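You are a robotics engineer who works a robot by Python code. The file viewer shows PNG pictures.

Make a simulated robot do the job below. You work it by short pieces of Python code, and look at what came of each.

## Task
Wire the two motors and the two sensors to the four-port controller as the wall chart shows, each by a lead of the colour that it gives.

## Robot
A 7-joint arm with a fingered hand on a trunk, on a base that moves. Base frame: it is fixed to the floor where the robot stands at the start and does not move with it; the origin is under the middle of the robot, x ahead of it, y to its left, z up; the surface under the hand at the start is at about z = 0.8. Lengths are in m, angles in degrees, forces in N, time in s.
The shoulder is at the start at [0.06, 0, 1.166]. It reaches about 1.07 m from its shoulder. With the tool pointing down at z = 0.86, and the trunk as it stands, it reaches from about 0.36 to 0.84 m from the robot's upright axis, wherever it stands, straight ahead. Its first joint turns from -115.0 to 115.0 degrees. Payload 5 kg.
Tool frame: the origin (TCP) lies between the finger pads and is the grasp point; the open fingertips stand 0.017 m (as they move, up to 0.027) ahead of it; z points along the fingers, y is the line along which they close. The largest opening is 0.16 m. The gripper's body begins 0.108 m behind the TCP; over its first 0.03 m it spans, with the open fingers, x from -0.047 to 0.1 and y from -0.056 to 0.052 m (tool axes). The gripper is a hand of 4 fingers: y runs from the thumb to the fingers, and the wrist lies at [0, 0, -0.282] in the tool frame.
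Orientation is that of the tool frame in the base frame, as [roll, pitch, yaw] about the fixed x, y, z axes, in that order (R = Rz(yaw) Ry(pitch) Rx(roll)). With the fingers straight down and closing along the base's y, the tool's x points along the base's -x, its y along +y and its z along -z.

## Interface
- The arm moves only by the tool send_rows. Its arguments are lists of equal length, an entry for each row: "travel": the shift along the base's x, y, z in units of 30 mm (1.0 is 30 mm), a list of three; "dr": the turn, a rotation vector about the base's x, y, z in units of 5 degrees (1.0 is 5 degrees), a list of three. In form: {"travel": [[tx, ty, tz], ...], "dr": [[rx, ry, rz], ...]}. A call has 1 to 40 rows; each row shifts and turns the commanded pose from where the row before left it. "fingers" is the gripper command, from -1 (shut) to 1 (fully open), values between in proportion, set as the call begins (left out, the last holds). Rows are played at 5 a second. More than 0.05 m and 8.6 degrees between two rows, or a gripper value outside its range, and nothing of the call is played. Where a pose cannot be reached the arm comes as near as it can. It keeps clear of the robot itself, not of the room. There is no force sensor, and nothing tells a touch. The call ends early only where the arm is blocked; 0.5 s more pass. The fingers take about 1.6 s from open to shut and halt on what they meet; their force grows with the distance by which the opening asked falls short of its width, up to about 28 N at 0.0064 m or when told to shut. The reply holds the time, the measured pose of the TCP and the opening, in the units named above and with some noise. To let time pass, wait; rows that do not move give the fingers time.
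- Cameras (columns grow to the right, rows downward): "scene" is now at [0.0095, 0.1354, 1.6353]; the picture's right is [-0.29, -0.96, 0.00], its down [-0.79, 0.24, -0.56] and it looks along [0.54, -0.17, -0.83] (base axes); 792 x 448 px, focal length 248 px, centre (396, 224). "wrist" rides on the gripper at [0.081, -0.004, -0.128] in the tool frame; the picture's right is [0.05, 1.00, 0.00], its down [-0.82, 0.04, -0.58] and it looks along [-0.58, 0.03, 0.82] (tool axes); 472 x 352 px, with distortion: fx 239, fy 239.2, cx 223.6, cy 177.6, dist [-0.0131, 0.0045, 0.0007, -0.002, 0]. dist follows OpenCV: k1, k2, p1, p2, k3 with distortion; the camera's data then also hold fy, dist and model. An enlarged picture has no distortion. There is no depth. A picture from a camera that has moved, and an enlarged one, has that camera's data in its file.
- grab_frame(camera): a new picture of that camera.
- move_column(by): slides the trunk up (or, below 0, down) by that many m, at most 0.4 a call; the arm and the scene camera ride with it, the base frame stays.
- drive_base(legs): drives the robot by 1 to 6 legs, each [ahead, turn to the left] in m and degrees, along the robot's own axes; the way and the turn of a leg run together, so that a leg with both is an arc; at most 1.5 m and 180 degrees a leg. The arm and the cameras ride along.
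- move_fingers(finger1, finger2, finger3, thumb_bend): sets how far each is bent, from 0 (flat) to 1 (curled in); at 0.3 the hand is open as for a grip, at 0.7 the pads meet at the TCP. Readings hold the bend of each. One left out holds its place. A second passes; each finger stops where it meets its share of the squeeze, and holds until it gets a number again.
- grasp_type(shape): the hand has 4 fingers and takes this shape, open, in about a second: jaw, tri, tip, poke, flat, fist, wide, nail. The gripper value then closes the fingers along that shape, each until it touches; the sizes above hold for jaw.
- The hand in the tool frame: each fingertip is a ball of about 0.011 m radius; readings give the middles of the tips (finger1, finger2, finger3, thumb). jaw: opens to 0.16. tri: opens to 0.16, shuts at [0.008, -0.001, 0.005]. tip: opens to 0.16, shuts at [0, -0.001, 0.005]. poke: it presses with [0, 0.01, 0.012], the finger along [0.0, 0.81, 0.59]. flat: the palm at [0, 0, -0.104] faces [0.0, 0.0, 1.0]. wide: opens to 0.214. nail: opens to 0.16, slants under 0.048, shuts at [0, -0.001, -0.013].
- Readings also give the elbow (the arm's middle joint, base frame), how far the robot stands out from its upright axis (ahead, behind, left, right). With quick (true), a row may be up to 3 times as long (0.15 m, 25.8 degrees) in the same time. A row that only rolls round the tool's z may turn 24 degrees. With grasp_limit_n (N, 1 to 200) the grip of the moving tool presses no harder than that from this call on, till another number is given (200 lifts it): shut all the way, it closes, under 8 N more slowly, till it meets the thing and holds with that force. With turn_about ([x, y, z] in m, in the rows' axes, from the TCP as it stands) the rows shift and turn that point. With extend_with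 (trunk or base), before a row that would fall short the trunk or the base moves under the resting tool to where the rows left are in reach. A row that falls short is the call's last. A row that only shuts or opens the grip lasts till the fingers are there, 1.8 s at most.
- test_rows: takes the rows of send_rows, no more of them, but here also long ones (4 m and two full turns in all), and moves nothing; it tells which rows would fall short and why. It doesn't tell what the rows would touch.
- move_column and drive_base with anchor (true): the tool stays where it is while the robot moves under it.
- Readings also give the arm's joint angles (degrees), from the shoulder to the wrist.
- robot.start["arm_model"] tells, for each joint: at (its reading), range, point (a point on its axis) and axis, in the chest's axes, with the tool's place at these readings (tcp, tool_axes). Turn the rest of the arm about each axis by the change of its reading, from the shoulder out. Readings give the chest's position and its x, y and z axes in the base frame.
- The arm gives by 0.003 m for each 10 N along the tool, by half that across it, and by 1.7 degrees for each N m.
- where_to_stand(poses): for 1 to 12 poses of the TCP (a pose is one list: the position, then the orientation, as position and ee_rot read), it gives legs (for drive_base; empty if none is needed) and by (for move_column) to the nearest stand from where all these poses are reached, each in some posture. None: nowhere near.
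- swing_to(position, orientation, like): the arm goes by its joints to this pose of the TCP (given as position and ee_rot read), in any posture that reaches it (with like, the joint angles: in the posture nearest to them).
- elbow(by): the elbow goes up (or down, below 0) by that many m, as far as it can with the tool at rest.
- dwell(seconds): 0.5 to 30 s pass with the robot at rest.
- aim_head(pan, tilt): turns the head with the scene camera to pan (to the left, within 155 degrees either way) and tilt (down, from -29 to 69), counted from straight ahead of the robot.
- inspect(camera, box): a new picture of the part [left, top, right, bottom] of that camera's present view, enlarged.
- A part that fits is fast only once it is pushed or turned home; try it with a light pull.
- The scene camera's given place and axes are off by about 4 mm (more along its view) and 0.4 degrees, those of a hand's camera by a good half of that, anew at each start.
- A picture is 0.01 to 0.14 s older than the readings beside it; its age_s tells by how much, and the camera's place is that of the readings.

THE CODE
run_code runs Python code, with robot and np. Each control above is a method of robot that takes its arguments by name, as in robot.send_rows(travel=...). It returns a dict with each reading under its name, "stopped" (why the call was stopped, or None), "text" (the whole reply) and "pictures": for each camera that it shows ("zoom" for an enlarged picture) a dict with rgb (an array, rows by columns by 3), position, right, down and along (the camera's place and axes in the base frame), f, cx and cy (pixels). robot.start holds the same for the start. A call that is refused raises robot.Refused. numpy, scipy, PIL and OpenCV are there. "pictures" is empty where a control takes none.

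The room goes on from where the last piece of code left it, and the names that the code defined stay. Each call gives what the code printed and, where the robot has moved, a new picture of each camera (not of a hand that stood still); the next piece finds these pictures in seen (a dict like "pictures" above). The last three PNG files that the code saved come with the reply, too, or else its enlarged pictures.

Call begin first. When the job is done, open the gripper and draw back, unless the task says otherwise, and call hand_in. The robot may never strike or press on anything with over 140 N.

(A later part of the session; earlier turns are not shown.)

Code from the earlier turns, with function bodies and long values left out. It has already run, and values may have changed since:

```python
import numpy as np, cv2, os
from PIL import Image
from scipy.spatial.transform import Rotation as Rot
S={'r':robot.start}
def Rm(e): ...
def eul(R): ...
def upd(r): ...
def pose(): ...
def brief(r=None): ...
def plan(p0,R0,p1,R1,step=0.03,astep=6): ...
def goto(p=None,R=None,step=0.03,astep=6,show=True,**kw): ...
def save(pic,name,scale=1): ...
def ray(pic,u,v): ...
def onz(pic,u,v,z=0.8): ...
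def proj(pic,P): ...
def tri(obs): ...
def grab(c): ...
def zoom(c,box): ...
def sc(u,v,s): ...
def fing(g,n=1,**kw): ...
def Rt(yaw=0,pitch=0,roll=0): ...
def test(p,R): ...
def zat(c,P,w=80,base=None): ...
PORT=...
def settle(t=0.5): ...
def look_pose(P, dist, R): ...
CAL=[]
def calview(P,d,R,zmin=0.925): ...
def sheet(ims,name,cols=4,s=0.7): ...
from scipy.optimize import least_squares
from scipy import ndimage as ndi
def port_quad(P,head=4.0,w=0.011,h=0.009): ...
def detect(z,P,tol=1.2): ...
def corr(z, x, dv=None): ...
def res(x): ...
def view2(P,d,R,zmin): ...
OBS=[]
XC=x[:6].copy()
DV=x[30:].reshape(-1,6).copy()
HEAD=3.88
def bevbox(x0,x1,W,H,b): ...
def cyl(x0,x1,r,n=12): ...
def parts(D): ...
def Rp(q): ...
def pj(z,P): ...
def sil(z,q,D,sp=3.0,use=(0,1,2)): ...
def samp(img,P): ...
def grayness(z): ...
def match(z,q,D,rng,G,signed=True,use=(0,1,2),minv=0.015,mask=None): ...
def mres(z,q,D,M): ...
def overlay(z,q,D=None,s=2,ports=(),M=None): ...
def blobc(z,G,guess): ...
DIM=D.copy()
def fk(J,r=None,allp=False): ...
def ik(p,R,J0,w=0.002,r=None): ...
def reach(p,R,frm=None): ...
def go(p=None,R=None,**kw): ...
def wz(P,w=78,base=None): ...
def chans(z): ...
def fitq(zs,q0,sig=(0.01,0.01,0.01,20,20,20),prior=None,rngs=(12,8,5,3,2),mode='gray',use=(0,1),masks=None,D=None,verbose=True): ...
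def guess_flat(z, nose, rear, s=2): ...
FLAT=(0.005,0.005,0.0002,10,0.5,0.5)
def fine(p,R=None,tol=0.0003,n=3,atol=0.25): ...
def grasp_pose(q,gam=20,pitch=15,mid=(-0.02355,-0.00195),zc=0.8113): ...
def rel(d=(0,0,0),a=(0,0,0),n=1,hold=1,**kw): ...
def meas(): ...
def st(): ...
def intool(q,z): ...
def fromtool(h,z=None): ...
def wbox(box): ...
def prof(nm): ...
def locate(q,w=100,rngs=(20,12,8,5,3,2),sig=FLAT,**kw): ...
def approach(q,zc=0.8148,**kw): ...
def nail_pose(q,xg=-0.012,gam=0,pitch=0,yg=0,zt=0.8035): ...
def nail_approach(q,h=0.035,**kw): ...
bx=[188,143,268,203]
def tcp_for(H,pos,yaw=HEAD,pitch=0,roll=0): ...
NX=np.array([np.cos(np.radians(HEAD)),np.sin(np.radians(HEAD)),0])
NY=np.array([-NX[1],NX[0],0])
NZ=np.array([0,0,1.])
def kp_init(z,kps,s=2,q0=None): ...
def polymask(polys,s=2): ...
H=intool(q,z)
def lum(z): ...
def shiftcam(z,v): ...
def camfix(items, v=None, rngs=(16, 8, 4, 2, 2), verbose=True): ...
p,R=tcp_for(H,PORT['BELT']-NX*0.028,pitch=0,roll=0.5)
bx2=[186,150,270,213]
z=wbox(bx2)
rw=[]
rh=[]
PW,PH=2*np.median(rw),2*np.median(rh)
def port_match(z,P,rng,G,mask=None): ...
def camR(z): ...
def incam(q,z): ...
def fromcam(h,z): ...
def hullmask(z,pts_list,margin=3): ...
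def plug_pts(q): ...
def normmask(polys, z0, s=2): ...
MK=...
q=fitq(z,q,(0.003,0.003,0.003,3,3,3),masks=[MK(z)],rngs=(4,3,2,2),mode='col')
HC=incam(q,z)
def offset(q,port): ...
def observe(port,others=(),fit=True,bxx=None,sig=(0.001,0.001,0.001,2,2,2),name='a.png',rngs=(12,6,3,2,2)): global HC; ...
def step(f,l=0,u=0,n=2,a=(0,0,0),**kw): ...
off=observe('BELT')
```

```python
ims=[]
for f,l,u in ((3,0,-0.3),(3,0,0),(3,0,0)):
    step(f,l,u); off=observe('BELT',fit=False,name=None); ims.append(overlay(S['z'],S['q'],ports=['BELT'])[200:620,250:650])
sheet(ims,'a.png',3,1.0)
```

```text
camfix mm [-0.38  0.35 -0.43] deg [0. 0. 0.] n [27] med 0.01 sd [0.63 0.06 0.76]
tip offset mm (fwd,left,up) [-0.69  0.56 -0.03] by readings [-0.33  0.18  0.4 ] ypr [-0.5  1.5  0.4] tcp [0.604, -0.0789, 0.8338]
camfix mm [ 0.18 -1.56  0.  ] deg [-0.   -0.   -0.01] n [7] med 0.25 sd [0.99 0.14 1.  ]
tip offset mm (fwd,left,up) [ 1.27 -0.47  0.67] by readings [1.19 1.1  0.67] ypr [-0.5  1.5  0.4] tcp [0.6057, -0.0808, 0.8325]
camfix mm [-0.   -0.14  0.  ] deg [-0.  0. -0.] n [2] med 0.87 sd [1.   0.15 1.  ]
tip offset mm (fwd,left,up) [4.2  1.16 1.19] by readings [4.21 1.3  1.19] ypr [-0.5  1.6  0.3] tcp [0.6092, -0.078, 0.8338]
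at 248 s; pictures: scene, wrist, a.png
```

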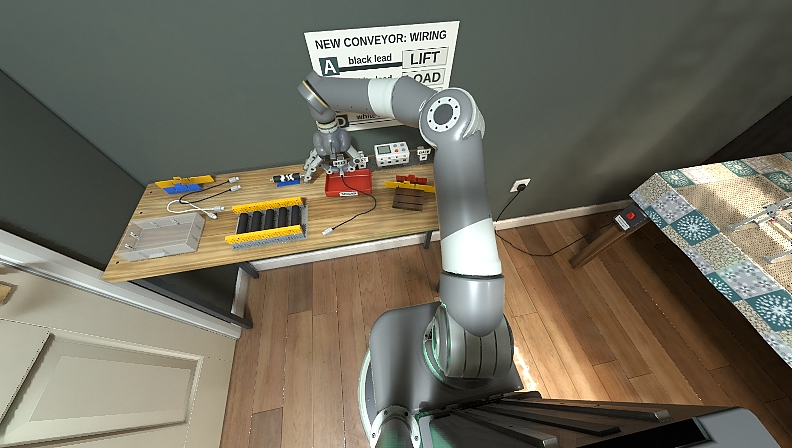

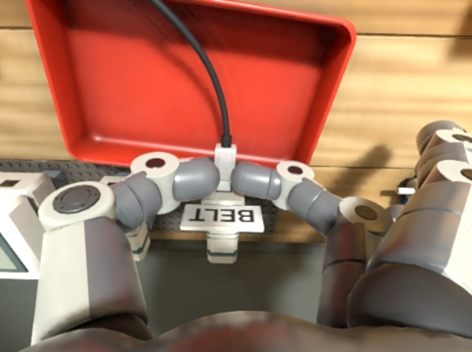

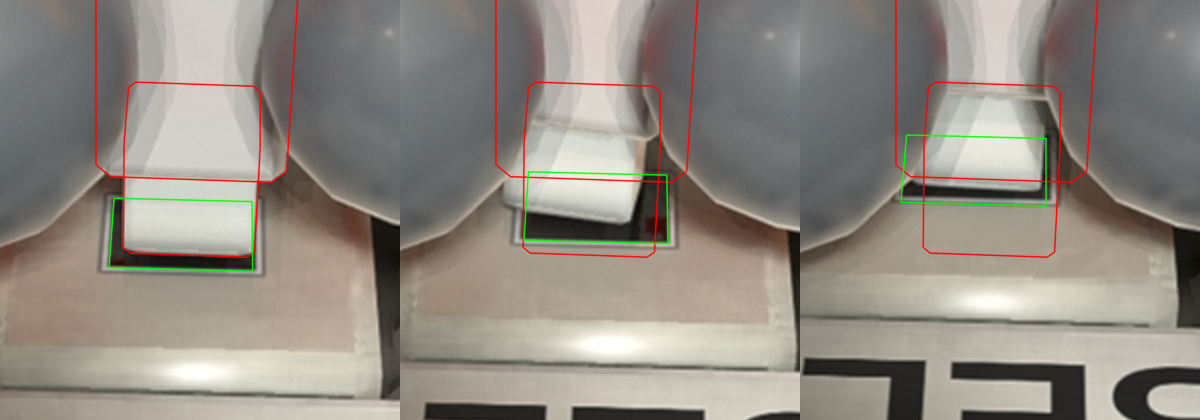

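```python
z=wbox([184,138,272,204]); save(z,'a.png',2); print(S['r']['fingertips'])
zs=zat('scene',PORT['BELT']-NX*0.02,50); save(zs,'b.png')
```

```text
[[0.0306, 0.1173, -0.0096], [0.0002, 0.0124, -0.013], [-0.0308, 0.1216, -0.0125], [0.0003, -0.0164, -0.0144]]
at 248 s; pictures: a.png, b.png
```

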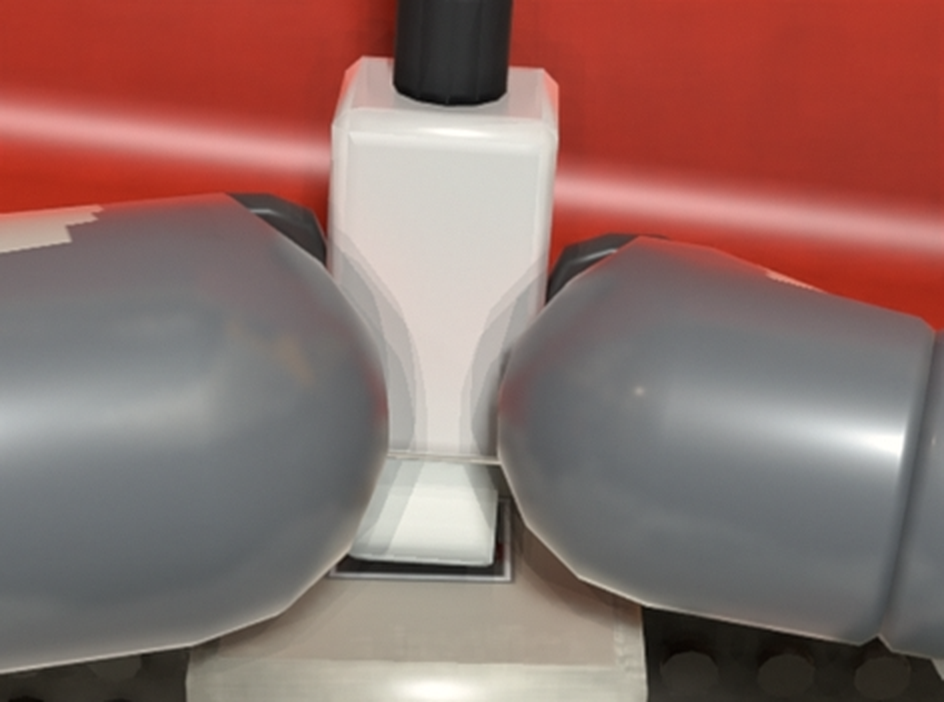

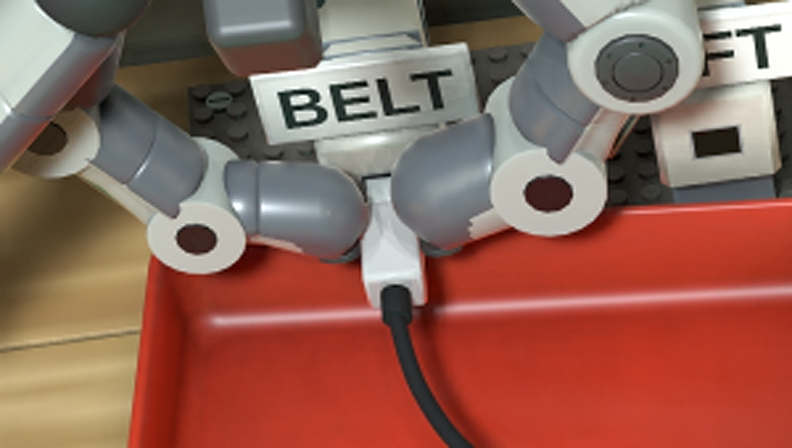

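```python
step(-8,0,0,n=3); step(0,0,15,n=3)
go([0.52,-0.12,0.855],Rt(30,0),step=0.008,astep=3)
go([0.47,-0.10,0.845],Rt(70,0),step=0.008,astep=3)
z=wbox([164,118,292,214]); save(z,'a.png',1)
zs=zat('scene',[0.47,-0.1,0.81],140); save(zs,'b.png')
```

```text
t 252.3 pos [0.5175, -0.1217, 0.8549] rot [-180.0, -0.1, -149.8] w 0.1236 stop None J [28.8, 49.1, 72.7, 96.8, -74.3, 86.3, -87.3] elbow [0.2915, -0.4305, 1.2314]
t 255.5 pos [0.472, -0.0989, 0.8477] rot [180.0, -0.2, -110.0] w 0.1236 stop None J [30.1, 49.4, 77.5, 104.3, -76.0, 84.7, -118.5] elbow [0.2871, -0.4337, 1.2325]
at 255 s; pictures: scene, wrist, a.png, b.png
```

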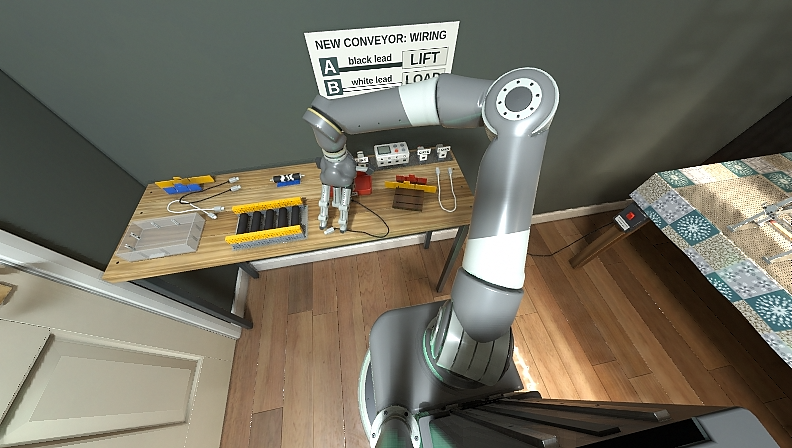

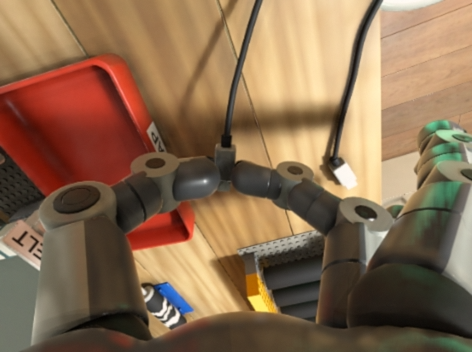

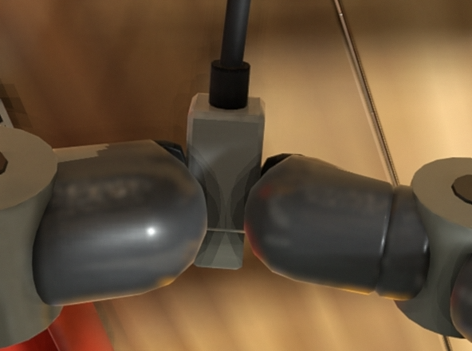

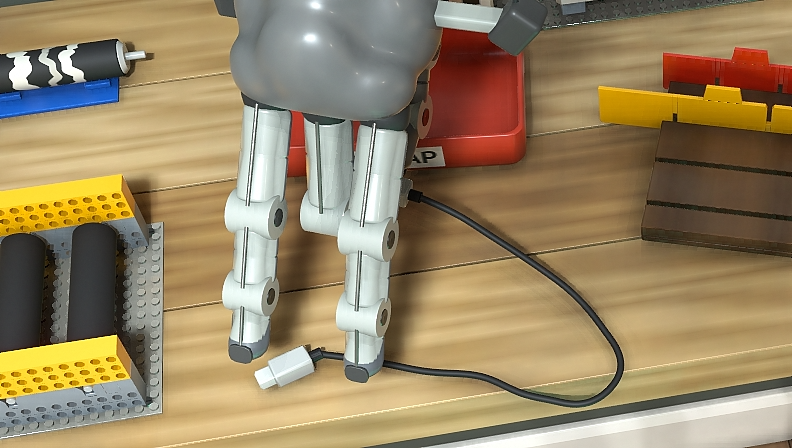

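```python
go([0.447,-0.068,0.825],Rt(92,0),step=0.008,astep=4)
go([0.447,-0.068,0.8075],Rt(92,0),step=0.004)
fing(-0.68,2,grasp_limit_n=5); rel([0,0,0.02],n=3)
z=wbox([164,118,292,214]); save(z,'a.png',1)
```

```text
t 257.0 pos [0.4466, -0.0686, 0.8245] rot [179.9, 0.5, -88.2] w 0.1236 stop None J [26.7, 52.2, 78.0, 107.0, -78.7, 82.8, -132.8] elbow [0.306, -0.4261, 1.2155]
t 258.2 pos [0.4467, -0.0665, 0.8065] rot [-179.8, -0.1, -87.9] w 0.1235 stop None J [25.5, 53.0, 76.1, 107.4, -79.8, 81.4, -131.6] elbow [0.3107, -0.4173, 1.2117]
g -0.68 w 0.0248 bend [0.02, 0.69, 0.03, 0.54] tips [[0.0304, 0.1252, -0.0142], [-0.0009, 0.0239, -0.0124], [-0.029, 0.1222, -0.0125], [0.0007, -0.0251, -0.0134]]
at 261 s; pictures: scene, wrist, a.png
```

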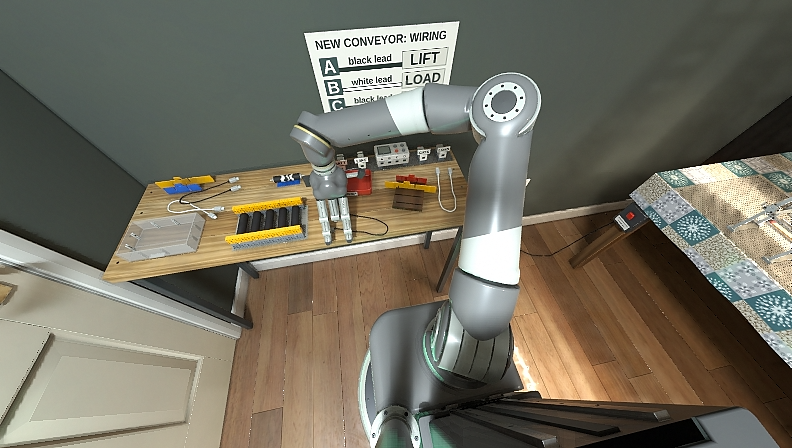

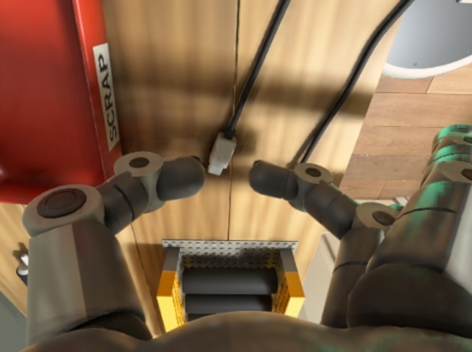

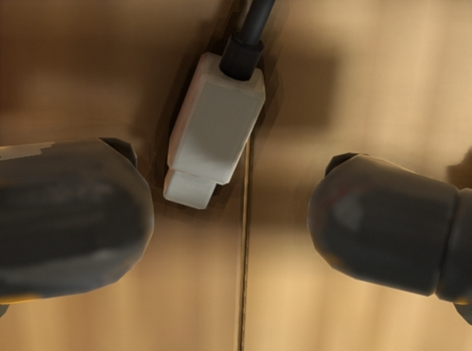

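```python
q=guess_flat(z,(197,175),(229,93),1); q=fitq(z,q,(0.005,0.005,0.0005,10,5,15))
z0,q=nail_approach(q,h=0.022,xg=-0.014)
rel([0,0,-0.001]); brief()
z0=wbox(bx); q=fitq(z0,q,FLAT)
r=fing(-1,2,grasp_limit_n=5); z1=wbox(bx)
rel([0,0,0.010],n=2); brief(); ims=[z0['rgb'],z1['rgb'],wbox(bx)['rgb']]
for F in (10,16,25):
    fing(-1,5,grasp_limit_n=F); ims.append(wbox(bx)['rgb'])
sheet(ims,'a.png',3,1.0)
```

```text
q [ 0.4529 -0.0566  0.8069] [74.7 -1.5 -1.9] n 117 med 0.2 sd [0.04 0.26 0.42] [0.2 1.1 0.6]
q [ 0.4506 -0.0583  0.8066] [75.1  0.3  0.1] n 151 med 0.34 sd [0.04 0.11 0.17] [0.1 0.4 0.3]
q [ 0.4516 -0.0573  0.8067] [75.1  0.2  0.1] n 155 med 0.41 sd [0.04 0.12 0.16] [0.1 0.3 0.3]
left [  0.3273   1.0044 -10.1   ]
t 263.9 pos [0.4468, -0.0701, 0.8032] rot [-179.9, -0.2, -104.9] w 0.025 stop None J [25.6, 52.9, 75.5, 107.7, -79.4, 80.6, -114.7] elbow [0.3094, -0.4189, 1.2138]
q [ 0.4512 -0.057   0.8067] [75.1  0.6  0.2] n 168 med 0.31 sd [0.04 0.12 0.15] [0.1 0.3 0.3]
left [ 0.2747 -0.3414  0.3   ]
t 264.4 pos [0.4472, -0.0706, 0.8021] rot [-179.9, -0.2, -104.9] w 0.025 stop None J [25.6, 52.9, 75.4, 107.7, -79.5, 80.5, -114.6] elbow [0.3078, -0.4187, 1.2087]
q [ 0.4514 -0.0577  0.8072] [75.   1.   0.1] n 210 med 0.26 sd [0.03 0.09 0.12] [0.1 0.2 0.2]
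g -1 w 0.008 bend [0.1, 0.74, 0.1, 0.58] tips [[0.0303, 0.1152, -0.0061], [-0.0008, 0.0139, -0.0115], [-0.0297, 0.1146, -0.0069], [0.0001, -0.0194, -0.0149]]
t 266.7 pos [0.447, -0.0709, 0.8128] rot [-180.0, -0.1, -104.9] w 0.0076 stop None J [25.9, 52.1, 76.1, 107.2, -78.6, 81.4, -115.8] elbow [0.305, -0.4191, 1.2161]
g -1 w 0.0051 bend [0.25, 0.74, 0.18, 0.59] tips [[0.0307, 0.0976, 0.0037], [0.0003, 0.0126, -0.0129], [-0.0294, 0.103, 0.0011], [0.0001, -0.0172, -0.0141]]
g -1 w 0.0031 bend [0.26, 0.74, 0.18, 0.59] tips [[0.0295, 0.0962, 0.0037], [-0.0003, 0.0117, -0.0106], [-0.0296, 0.1038, 0.0011], [0.0001, -0.0172, -0.0141]]
g -1 w 0.002 bend [0.26, 0.73, 0.18, 0.59] tips [[0.0295, 0.0962, 0.0037], [-0.0003, 0.0117, -0.0106], [-0.0296, 0.1038, 0.0011], [-0.0003, -0.0159, -0.0137]]
at 270 s; pictures: scene, wrist, a.png
```

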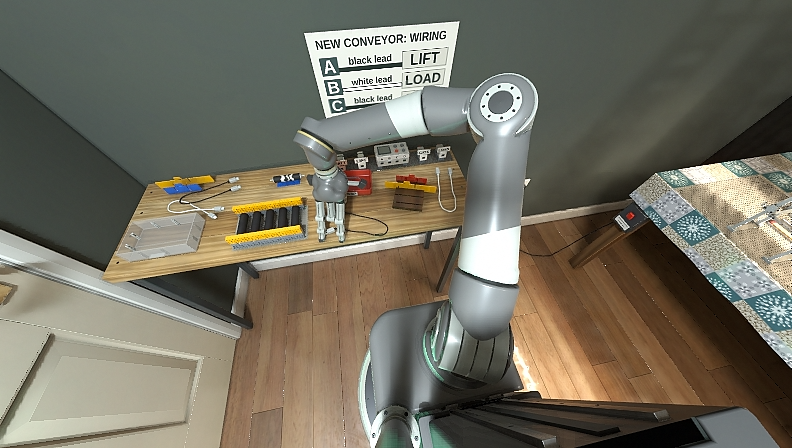

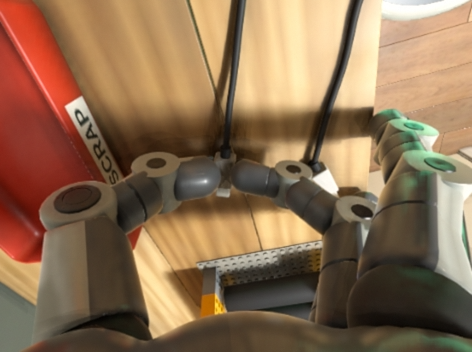

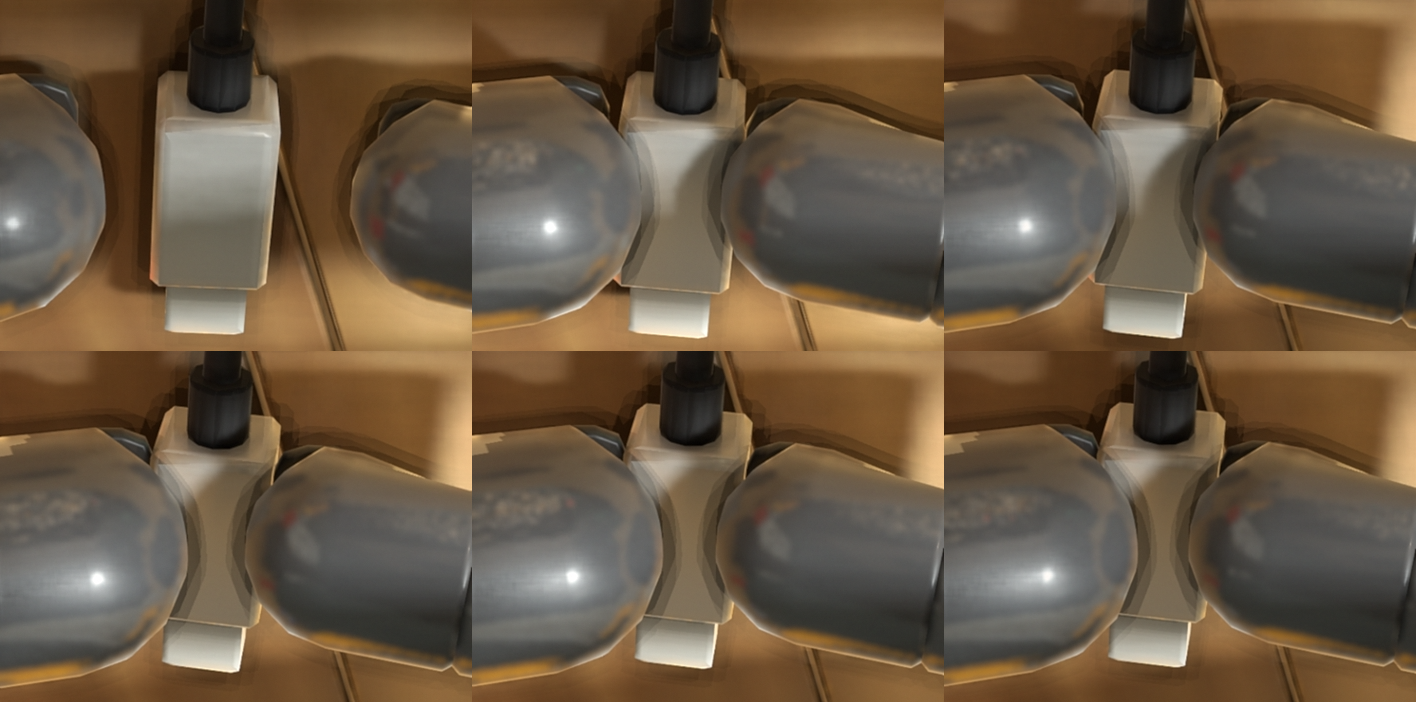

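```python
r=upd(robot.move_fingers(finger1=0,finger3=0)); print(r['fingertips'])
go([0.46,-0.075,0.875],Rt(70,0),step=0.012,astep=4)
go([0.555,-0.085,0.875],Rt(4,0),step=0.012,astep=5); rel()
z=wbox(bx); save(z,'a.png',2); print(S['r']['fingertips'])
```

```text
[[0.0298, 0.1228, -0.0125], [-0.0003, 0.0117, -0.0106], [-0.0298, 0.1061, -0.0003], [-0.0003, -0.0159, -0.0137]]
t 272.6 pos [0.4607, -0.0757, 0.877] rot [179.9, 0.2, -109.9] w 0.1262 stop None J [27.9, 47.8, 79.6, 102.2, -74.8, 87.9, -118.6] elbow [0.2835, -0.42, 1.24]
t 275.9 pos [0.5537, -0.0847, 0.8748] rot [-180.0, 0.1, -175.8] w 0.1262 stop None J [19.4, 49.2, 66.6, 85.7, -72.5, 89.9, -66.1] elbow [0.3022, -0.3853, 1.228]
[[0.0299, 0.1203, -0.012], [-0.0003, 0.0117, -0.0106], [-0.0302, 0.1091, -0.0018], [-0.0003, -0.0159, -0.0137]]
at 276 s; pictures: scene, wrist, a.png
```

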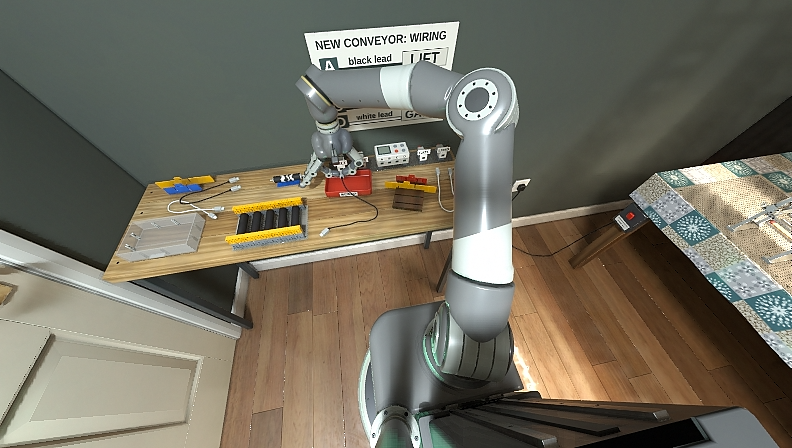

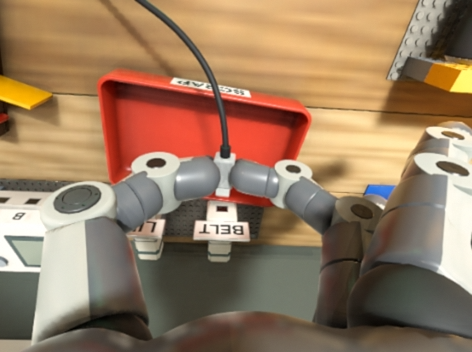

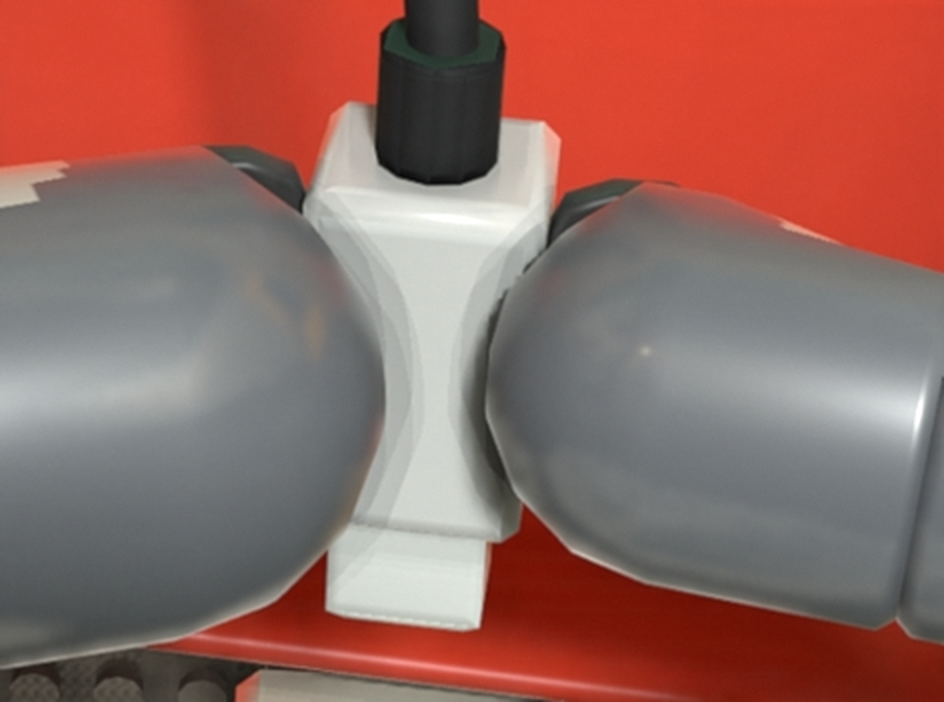

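```python
q=kp_init(z,dict(nr=(327,608),nl=(481,626),fl=(519,535),br=(338,110),bl=(552,129),tr=(304,208),tl=(550,228))); print(q)
MK=normmask([[(0,205),(375,205),(375,545),(0,545)],[(500,208),(944,208),(944,505),(500,505)],[(368,-100),(512,-100),(512,190),(368,190)]],z)
q=fitq(z,q,(0.005,0.005,0.005,5,5,5),masks=[MK(z)],rngs=(4,3,2,2),mode='col'); H=intool(q,z); HC=incam(q,z); print(H[0]*1000,HC[0]*1000)
Image.fromarray(overlay(z,q,M=S['M'][0])[:,200:700]).save('a.png')
p,R=tcp_for(H,PORT['BELT']-NX*0.028); print(p,eul(R))
```

```text
[ 0.5693 -0.0851  0.8723  4.2301  0.4218  4.9952]
q [ 0.5677 -0.0854  0.8749] [4.2 0.4 7. ] n 100 med 0.13 sd [0.21 0.04 0.29] [0.1 0.5 0.4]
[-13.6692  -1.6969  -0.3604] [ -0.2855   4.404  163.8586]
[ 0.5835 -0.0803  0.8355] [-172.8464    0.4462 -176.0266]
at 276 s; pictures: a.png
```

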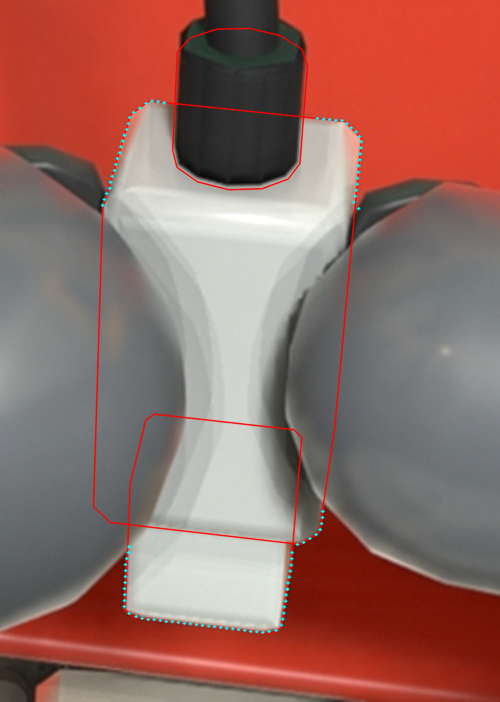

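```python
CTRL=['A','B','C','D']
RES=0.0002
def grid(k,delta):
    if k=='CTRL': c=np.mean([PORT[j] for j in CTRL],0); ys=np.arange(-0.050,0.050,RES); zs=np.arange(0.0145,0.028,RES)
    else: c=PORT[k]; ys=np.arange(-0.021,0.021,RES); zs=np.arange(0.019,0.0335,RES)
    Y,Z=np.meshgrid(ys,zs); return c+NX*delta+Y[...,None]*NY+Z[...,None]*NZ
def gry(z): return np.log(np.asarray(z['rgb']).astype(np.float32)[...,1]+15)
def rect(z,G,P):
    u=pj(z,P.reshape(-1,3)).reshape(P.shape[:2]+(2,)).astype(np.float32)
    im=cv2.remap(G,u[...,0],u[...,1],cv2.INTER_CUBIC,borderMode=cv2.BORDER_REPLICATE); ok=(u[...,0]>1)&(u[...,1]>1)&(u[...,0]<G.shape[1]-2)&(u[...,1]<G.shape[0]-2)
    return im,ok
def hp(im,s=1.5):
    a=cv2.GaussianBlur(im,(0,0),s)-cv2.GaussianBlur(im,(0,0),12); return a/(a.std()+1e-6)
TPL={};ims=[]
for k in ['BELT','LIFT','CTRL','GATE','LOAD']:
    vs=[]
    for vi,o in enumerate(CAL):
        for zz in o:
            if (k=='CTRL' and len(zz['grp'])>1) or zz['grp']==[k]:
                zc_=corr(zz,XC,DV[vi]); G=gry(zc_)
                if rect(zc_,G,grid(k,0))[1].mean()>0.99: vs.append((zc_,G))
    best=None
    for dl in np.arange(-0.003,0.004,0.0001):
        T=np.array([hp(rect(zc_,G,grid(k,dl))[0]) for zc_,G in vs]); m=np.median(T,0); cs=np.array([(t*m).mean()/m.std() for t in T]); s_=np.median(cs)
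        if best is None or s_>best[0]: best=(s_,dl,cs)
    s_,dl,cs=best; raw=np.array([rect(zc_,G,grid(k,dl))[0] for (zc_,G),c in zip(vs,cs) if c>0.88]); raw=np.median([(a-a.mean())/a.std() for a in raw],0).astype(np.float32)
    TPL[k]=(dl,raw); print(k,len(vs),round(dl*1000,1),np.round(cs,2)); ims.append(np.repeat(np.clip(128+50*raw[::-1,::-1],0,255)[...,None],3,2))
sheet(ims,'a.png',2,1.0)
```

```text
BELT 4 2.0 [ 0.99  0.99  0.97 -0.04]
LIFT 7 2.0 [1.   0.99 1.   0.98 0.99 1.   0.99]
CTRL 12 -0.0 [0.99 0.99 0.96 0.99 0.99 0.99 0.54 0.81 0.99 0.88 1.   0.98]
GATE 11 2.0 [1.   0.99 1.   0.99 0.87 0.99 0.99 1.   1.   0.97 1.  ]
LOAD 9 2.0 [0.99 0.98 1.   0.99 1.   0.99 0.98 1.   0.99]
at 276 s; pictures: a.png
```

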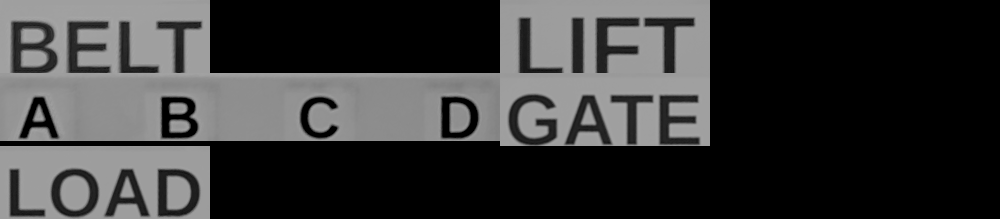

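```python
def grid(k,delta):
    if k=='CTRL': c=np.mean([PORT[j] for j in CTRL],0); ys=np.arange(-0.050,0.050,RES); zs=np.arange(0.0135,0.0265,RES)
    else: c=PORT[k]; ys=np.arange(-0.0215,0.0215,RES); zs=np.arange(0.0175,0.0320,RES)
    Y,Z=np.meshgrid(ys,zs); return c+NX*delta+Y[...,None]*NY+Z[...,None]*NZ
for k in ['BELT','LIFT','CTRL','GATE','LOAD']:
    dl=0.0 if k=='CTRL' else 0.002; vs=[]
    for vi,o in enumerate(CAL):
        for zz in o:
            if (k=='CTRL' and len(zz['grp'])>1) or zz['grp']==[k]:
                zc_=corr(zz,XC,DV[vi]); im,ok=rect(zc_,gry(zc_),grid(k,dl))
                if ok.mean()>0.995: vs.append(im)
    T=np.array([hp(a) for a in vs]); m=np.median(T,0); cs=np.array([(t*m).mean()/m.std() for t in T])
    TPL[k]=(dl,np.median([(a-a.mean())/a.std() for a,c in zip(vs,cs) if c>0.95],0).astype(np.float32))
def labelfix(z,port,v0=None,yr=0.04,verbose=True,ysel=None):
    k='CTRL' if port in CTRL else port; dl,T=TPL[k]; P=grid(k,dl); G=gry(z); v=np.zeros(6) if v0 is None else v0.copy()
    yy=(P[0]-PORT[port])@NY; sel=(np.abs(yy)<yr) if ysel is None else ((yy>ysel[0])&(yy<ysel[1])); P=P[:,sel]; T=T[:,sel]
    # coarse search
    im,ok=rect(shiftcam(z,v),G,P); pad=22
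    Pb=P[0,0]+np.arange(-pad,P.shape[1]+pad)[None,:,None]*RES*NY+np.arange(-pad,P.shape[0]+pad)[:,None,None]*RES*NZ
    imb,okb=rect(shiftcam(z,v),G,Pb); cc=cv2.matchTemplate(cv2.GaussianBlur(imb,(0,0),2),cv2.GaussianBlur(T,(0,0),2),cv2.TM_CCOEFF_NORMED); iy,ix=np.unravel_index(cc.argmax(),cc.shape)
    sh=-(ix-pad)*RES*NY-(iy-pad)*RES*NZ; d=PORT[port]-z['position']; d/=np.linalg.norm(d); v[:3]+=sh-d*(sh@d)
    for s in (3,1.2):
        ok=rect(shiftcam(z,v),G,P)[1]; ok=ndi.binary_erosion(ok,iterations=6,border_value=1); ok[:3]=ok[-3:]=False; ok[:,:3]=ok[:,-3:]=False; Th=hp(T,s)
        def f(v):
            a=hp(rect(shiftcam(z,v),G,P)[0],s); r=(a-Th)[ok][::2]
            return np.r_[r*0.5,v[:3]/0.002,v[3:]/np.radians(0.1)]
        def jac(v):
            h=np.r_[[0.00005]*3,[0.0004]*3]; return np.array([(f(v+np.eye(6)[i]*h[i])-f(v-np.eye(6)[i]*h[i]))/(2*h[i]) for i in range(6)]).T
        so=least_squares(f,v,jac,x_scale=np.r_[[.001]*3,[.002]*3],loss='soft_l1',f_scale=0.3,max_nfev=12); v=so.x
    a=hp(rect(shiftcam(z,v),G,P)[0],1.2); ncc=np.corrcoef(a[ok],Th[ok])[0,1]
    if verbose: print('labelfix mm',np.round(v[:3]*1000,2),'deg',np.round(np.degrees(v[3:]),2),'ncc',round(ncc,3))
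    return v,ncc
def observe(port,fit=True,sig=(0.001,0.001,0.001,2,2,2),name='a.png',rngs=(6,3,2,2),bxx=None,verbose=False,ysel=None,crop=None):
    global HC
    z=wbox(bxx or [184,140,272,206]); q=fromcam(HC,z); Mp=None
    if fit:
        q=fitq(z,q,sig,masks=[MK(z)],rngs=rngs,mode='col',verbose=verbose); Mp=S['M'][0]
    hc=incam(q,z); moved=np.linalg.norm(np.cross(hc[0]-HC[0],HC[0]/np.linalg.norm(HC[0])))*1000
    base=grab('wrist'); zl=wz(PORT[port]+NZ*0.016,150 if port in CTRL else 125,base)
    v,ncc=labelfix(zl,port,verbose=verbose,ysel=ysel)
    z2=shiftcam(z,v); q2=fromcam(hc,z2); off=offset(q2,port); offh=offset(fromcam(HC,z2),port)
    print('tip',np.round(off*1000,2),'rigid',np.round(offh*1000,2),'ypr',np.round(q2[3:]-[HEAD,0,0],1),'moved',round(moved,2),'fix',np.round(v[:3]*1000,1),'ncc',round(ncc,2))
    S['z']=z2; S['q']=q2; S['hc']=hc; S['zl']=shiftcam(zl,v); S['rigid']=offh; S['ov']=overlay(z2,q2,ports=[port],M=Mp); S['ncc']=ncc
    if name: Image.fromarray(S['ov'][:,200:750]).save(name)
    return off
p,R=tcp_for(H,PORT['BELT']-NX*0.028)
go(p+[0,0,0.012],R,step=0.008); go(p+[0,0,0.001],R,step=0.005); step(7)
off=observe('BELT',verbose=True); camfix([(wz(PORT['BELT']),['BELT'],None)])
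```

```text
t 278.0 pos [0.5825, -0.08, 0.846] rot [-173.1, 0.3, -176.2] w 0.1262 stop None J [10.3, 52.6, 59.2, 77.6, -78.7, 95.3, -68.1] elbow [0.3278, -0.3385, 1.2038]
t 278.7 pos [0.5836, -0.0802, 0.8363] rot [-173.0, 0.3, -176.2] w 0.1262 stop None J [10.2, 53.3, 58.9, 78.1, -78.8, 94.2, -67.3] elbow [0.3281, -0.3408, 1.2017]
q [ 0.604  -0.0801  0.8372] [3.5 0.5 0.1] n 90 med 0.21 sd [0.26 0.03 0.34] [0.1 0.5 0.4]
labelfix mm [-0.06 -1.2  -0.54] deg [-0.05 -0.01  0.02] ncc 0.994
tip [-12.87  -0.82   0.42] rigid [-12.65  -0.74   0.36] ypr [-0.4  0.5  0.1] moved 0.12 fix [-0.1 -1.2 -0.5] ncc 0.99
camfix mm [ 0.58 -1.18 -1.17] deg [-0.01 -0.    0.  ] n [61] med 0.24 sd [0.47 0.07 0.5 ]
at 280 s; pictures: scene, wrist, a.png
```

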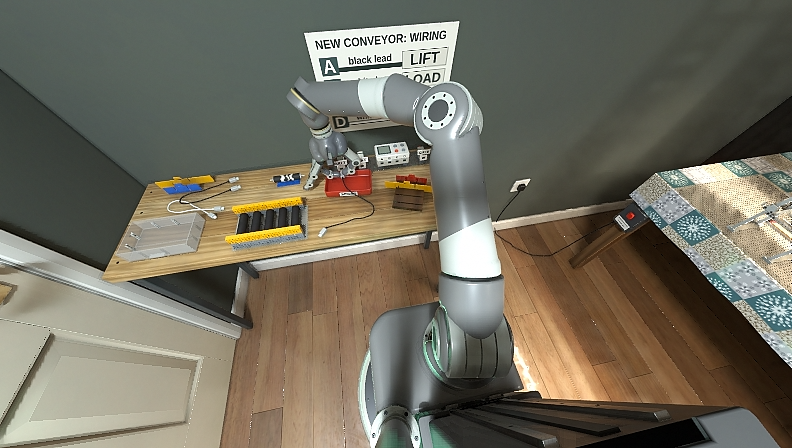

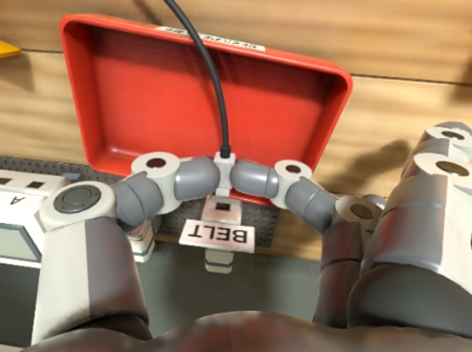

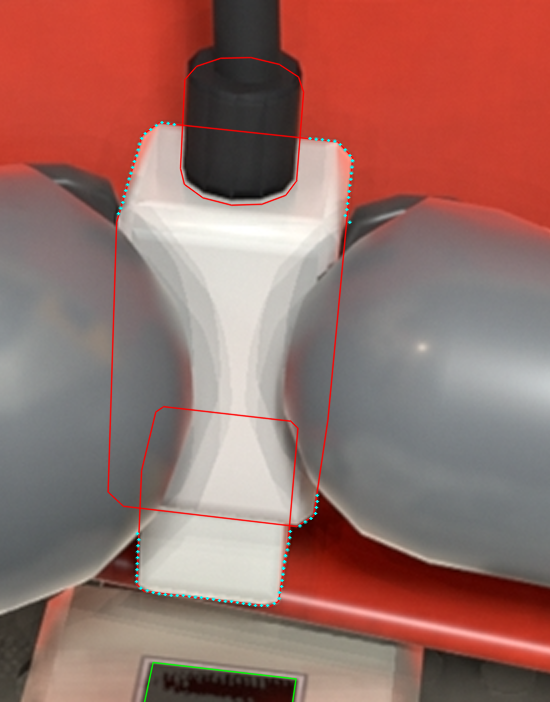

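```python
def obs(port,**kw):
    observe(port,fit=kw.pop('fit',False),name=None,**kw); return S['rigid']*1000
def creep(port,stop=-1.5,tz=0.0,ty=0.0,maxn=14,tol=0.2,**kw):
    o=obs(port,**kw)
    for i in range(maxn):
        gap=stop-o[0]; ey,ez=ty-o[1],tz-o[2]
        if gap<0.5 and abs(ey)<tol and abs(ez)<tol: break
        f=np.clip(gap*0.6,-1,4) if abs(gap)>0.4 else 0
        c=(f,np.clip(ey*0.7,-2,2),np.clip(ez*0.7,-2,2)); print('  cmd',np.round(c,2),end=' ')
        step(*c,n=1); o=obs(port,**kw)
    return o
o=creep('BELT'); observe('BELT')
```

```text
tip [-12.65  -0.74   0.36] rigid [-12.65  -0.74   0.36] ypr [-0.2 -0.1  0. ] moved 0.0 fix [-0.1 -1.2 -0.5] ncc 0.99
  cmd [ 4.    0.52 -0.25] tip [-7.5   0.36  0.25] rigid [-7.5   0.36  0.25] ypr [-0.1  0.1  0.1] moved 0.0 fix [ 2.  -1.   0.4] ncc 0.99
  cmd [ 3.6  -0.25 -0.18] tip [-3.22 -0.08  0.18] rigid [-3.22 -0.08  0.18] ypr [-0.2  0.   0.1] moved 0.0 fix [ 0.5  0.3 -0.3] ncc 0.99
  cmd [ 1.03  0.05 -0.12] tip [-3.35  0.02  0.14] rigid [-3.35  0.02  0.14] ypr [-0.2  0.   0.1] moved 0.0 fix [ 0.5  0.3 -0.3] ncc 0.99
  cmd [ 1.11 -0.01 -0.1 ] tip [-1.23 -0.29 -0.15] rigid [-1.23 -0.29 -0.15] ypr [-0.2 -0.   0. ] moved 0.0 fix [ 1.2  0.4 -0. ] ncc 0.99
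  cmd [0.   0.2  0.11] tip [-1.28 -0.31 -0.12] rigid [-1.28 -0.31 -0.12] ypr [-0.2 -0.   0. ] moved 0.0 fix [ 1.2  0.4 -0. ] ncc 0.99
  cmd [0.   0.22 0.09] tip [-1.27 -0.33 -0.11] rigid [-1.27 -0.33 -0.11] ypr [-0.2 -0.   0. ] moved 0.0 fix [ 1.2  0.4 -0. ] ncc 0.99
  cmd [0.   0.23 0.08] tip [-1.28 -0.31 -0.1 ] rigid [-1.28 -0.31 -0.1 ] ypr [-0.2 -0.   0. ] moved 0.0 fix [ 1.2  0.4 -0. ] ncc 0.99
  cmd [0.   0.22 0.07] tip [-1.28 -0.32 -0.11] rigid [-1.28 -0.32 -0.11] ypr [-0.2 -0.   0. ] moved 0.0 fix [ 1.2  0.4 -0. ] ncc 0.99
  cmd [0.   0.23 0.07] tip [-1.1   0.9  -0.23] rigid [-1.1   0.9  -0.23] ypr [-0.2  0.  -0. ] moved 0.0 fix [-0.   0.7 -0.9] ncc 0.99
  cmd [-0.24 -0.63  0.16] tip [-0.27  0.5   0.45] rigid [-0.27  0.5   0.45] ypr [-0.2  0.   0. ] moved 0.0 fix [ 0.4  0.  -0.2] ncc 0.99
  cmd [-0.74 -0.35 -0.31] tip [-1.57 -0.25  0.18] rigid [-1.57 -0.25  0.18] ypr [-0.2 -0.1  0.1] moved 0.0 fix [ 0.2  0.  -1.1] ncc 0.99
  cmd [ 0.    0.17 -0.13] tip [-1.81 -0.27  0.23] rigid [-1.81 -0.27  0.23] ypr [-0.2 -0.1  0.1] moved 0.0 fix [ 0.1 -0.  -1.1] ncc 0.99
  cmd [ 0.    0.19 -0.16] tip [-1.5   0.94 -1.08] rigid [-1.5   0.94 -1.08] ypr [-0.2 -0.   0. ] moved 0.0 fix [0.7 0.  0.2] ncc 0.99
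  cmd [ 0.   -0.66  0.76] tip [-2.24 -0.29  0.13] rigid [-2.24 -0.29  0.13] ypr [-0.2 -0.1  0.1] moved 0.0 fix [0.9 0.2 0.4] ncc 0.99
tip [-2.26 -0.84 -0.4 ] rigid [-2.25 -0.29  0.13] ypr [-0.3 -0.6 -2.2] moved 0.63 fix [0.9 0.2 0.4] ncc 0.99
at 287 s; pictures: scene, wrist, a.png
```

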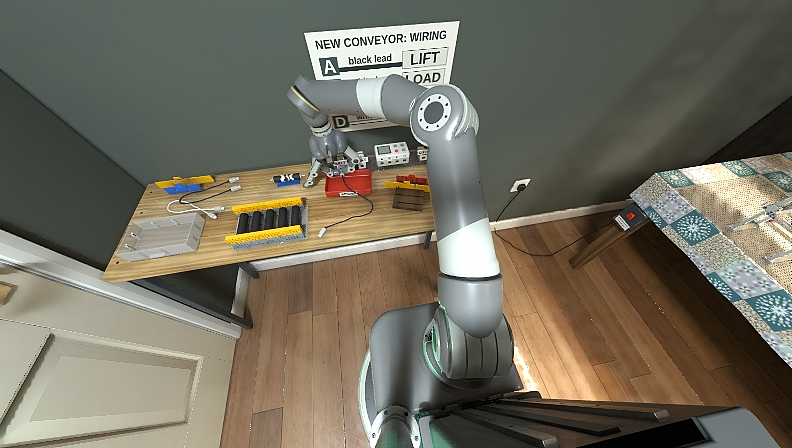

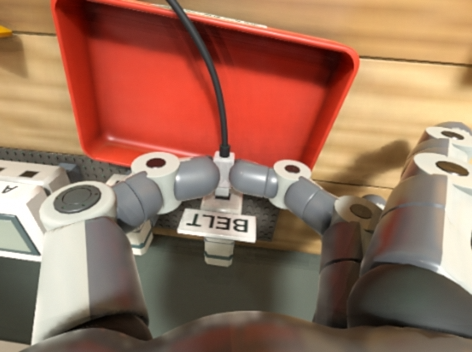

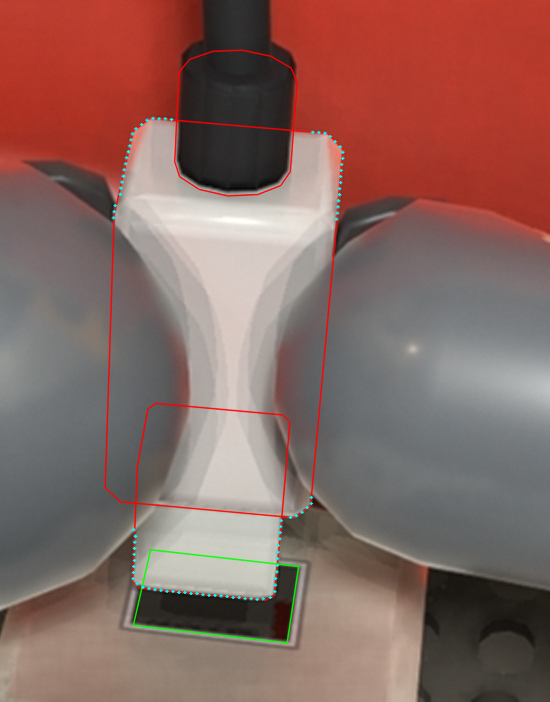

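```python
HC=S['hc']
def obs(port,**kw):
    global HC
    off=observe(port,fit=True,name=None,sig=kw.pop('sig',(0.0004,0.001,0.0004,2,1,2)),**kw); HC=S['hc']; return off*1000
def align(port,gap=(-1.3,-0.2),ty=0,tz=0,tol=(0.25,0.25),maxn=16,**kw):
    o=obs(port,**kw); gm=np.mean(gap)-0.15
    for i in range(maxn):
        ey,ez=ty-o[1],tz-o[2]
        if gap[0]<o[0]<gap[1] and abs(ey)<tol[0] and abs(ez)<tol[1]: return o,True
        if o[0]<-4:
            step(min(5,-2.5-o[0]),ey*0.7,ez*0.7,n=1)
        else:
            g=0.6; d=(NX*(gm-o[0])*g+NY*ey*g+NZ*ez*g)/1000; b=NX*0.003
            upd(robot.send_rows(travel=[((d-b)/0.03).tolist(),(b/2/0.03).tolist(),(b/2/0.03).tolist(),[0,0,0]],dr=[[0,0,0]]*4))
        o=obs(port,**kw)
    return o,False
o,ok=align('BELT'); print(ok)
Image.fromarray(S['ov'][:,200:750]).save('a.png')
```

```text
tip [-2.23 -0.85 -0.44] rigid [-2.26 -0.84 -0.4 ] ypr [-0.3 -0.7 -2.3] moved 0.0 fix [0.9 0.2 0.4] ncc 0.99
tip [-0.76  0.07  0.62] rigid [-0.79  0.07  0.63] ypr [-0.3 -0.8 -2.3] moved 0.01 fix [-0.3 -0.4  0.1] ncc 0.99
tip [-1.19 -0.25  0.16] rigid [-1.21 -0.26  0.25] ypr [-0.3 -0.6 -2.2] moved 0.02 fix [ 0.1  0.5 -1.2] ncc 0.99
True
at 289 s; pictures: scene, wrist, a.png
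```

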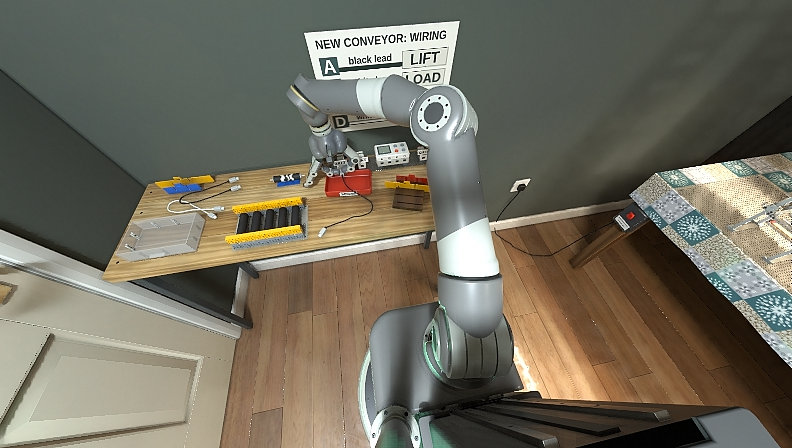

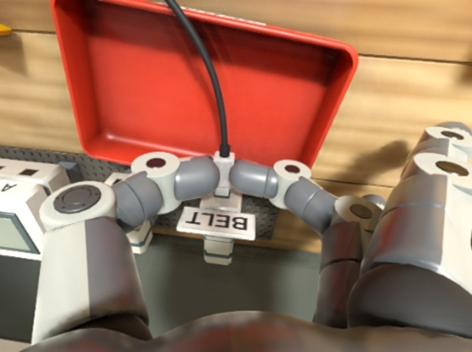

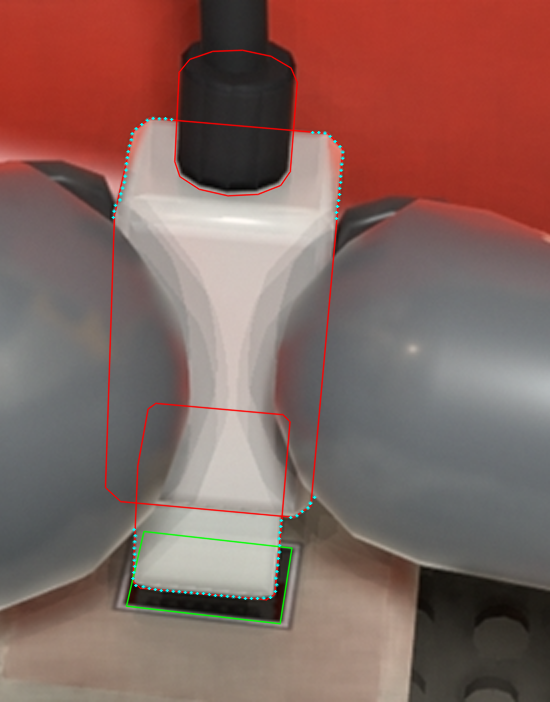

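```python
def level(port,tgt=(0,0,0),thr=0.6,back=2):
    q=S['q']; Rd=Rp(np.r_[0,0,0,HEAD+tgt[0],tgt[1],tgt[2]])@Rp(q).T; a=Rot.from_matrix(Rd).as_rotvec(degrees=True)
    if np.linalg.norm(a)<thr: return
    tip=q[:3]+Rp(q)@np.array([DIM[3],0,0])-S['z']['tcp']; n=int(np.ceil(np.linalg.norm(a)/2))
    upd(robot.send_rows(travel=[(-NX*back/30).tolist()]+[[0,0,0]]*(n+1),dr=[[0,0,0]]+[(a/n/5).tolist()]*n+[[0,0,0]],turn_about=tip.tolist()))
level('BELT'); o,ok=align('BELT'); print(ok); ims=[S['ov'][300:700,250:650]]
if ok:
    step(3,0,0,n=2); obs('BELT'); ims.append(S['ov'][300:700,250:650])
sheet(ims,'a.png',2,1.2)
```

```text
tip [-3.05 -0.54  1.11] rigid [-3.05 -0.52  0.94] ypr [ 0.3 -0.5 -0.2] moved 0.05 fix [ 0.6 -0.3  1.1] ncc 0.99
tip [-1.31 -0.3  -0.49] rigid [-1.32 -0.33 -0.33] ypr [ 0.3 -0.1 -0.3] moved 0.06 fix [ 0.2  0.3 -0.8] ncc 0.99
tip [-2.24  0.29  0.23] rigid [-2.22  0.34  0.21] ypr [ 0.2 -0.  -0.2] moved 0.03 fix [ 0.1  0.9 -0.4] ncc 0.99
tip [-1.49  0.09 -0.2 ] rigid [-1.49  0.07 -0.19] ypr [ 0.3  0.  -0.2] moved 0.01 fix [ 0.  -1.6 -0.3] ncc 0.99
tip [ 0.08 -0.09 -0.36] rigid [ 0.11 -0.08 -0.05] ypr [ 0.2  0.8 -0.2] moved 0.14 fix [ 1.8 -1.2 -0.7] ncc 0.99
tip [-2.03 -0.35  1.24] rigid [-2.07 -0.36  0.95] ypr [ 0.3 -0.1 -0.1] moved 0.13 fix [-0.1  0.1 -0.4] ncc 0.99
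tip [-0.24 -0.05 -0.33] rigid [-0.23  0.05 -0.26] ypr [ 0.   0.2 -0.2] moved 0.09 fix [-1.  -1.  -0.1] ncc 0.99
tip [-1.02  0.57  0.38] rigid [-1.05  0.61  0.39] ypr [ 0.   0.  -0.1] moved 0.03 fix [ 0.5 -0.2 -1.1] ncc 0.99
tip [-0.72 -0.13 -1.24] rigid [-0.74 -0.2  -1.26] ypr [ 0.2 -0.2 -0.3] moved 0.05 fix [ 0.7 -1.4 -0.4] ncc 0.99
tip [-0.58  0.03 -0.55] rigid [-0.59  0.03 -0.55] ypr [ 0.2 -0.3 -0.1] moved 0.0 fix [-0.1 -1.   0.3] ncc 0.99
tip [-0.73 -0.14 -0.01] rigid [-0.78 -0.29 -0.71] ypr [ 1.2 -2.5 -1.6] moved 0.27 fix [-0.2 -0.9  0.2] ncc 0.99
True
tip [ 1.29 -0.1  -0.87] rigid [1.39 0.13 0.33] ypr [ 1.2  0.4 -1. ] moved 0.59 fix [ 1.  -1.1 -1.9] ncc 0.99
at 301 s; pictures: scene, wrist, a.png
```

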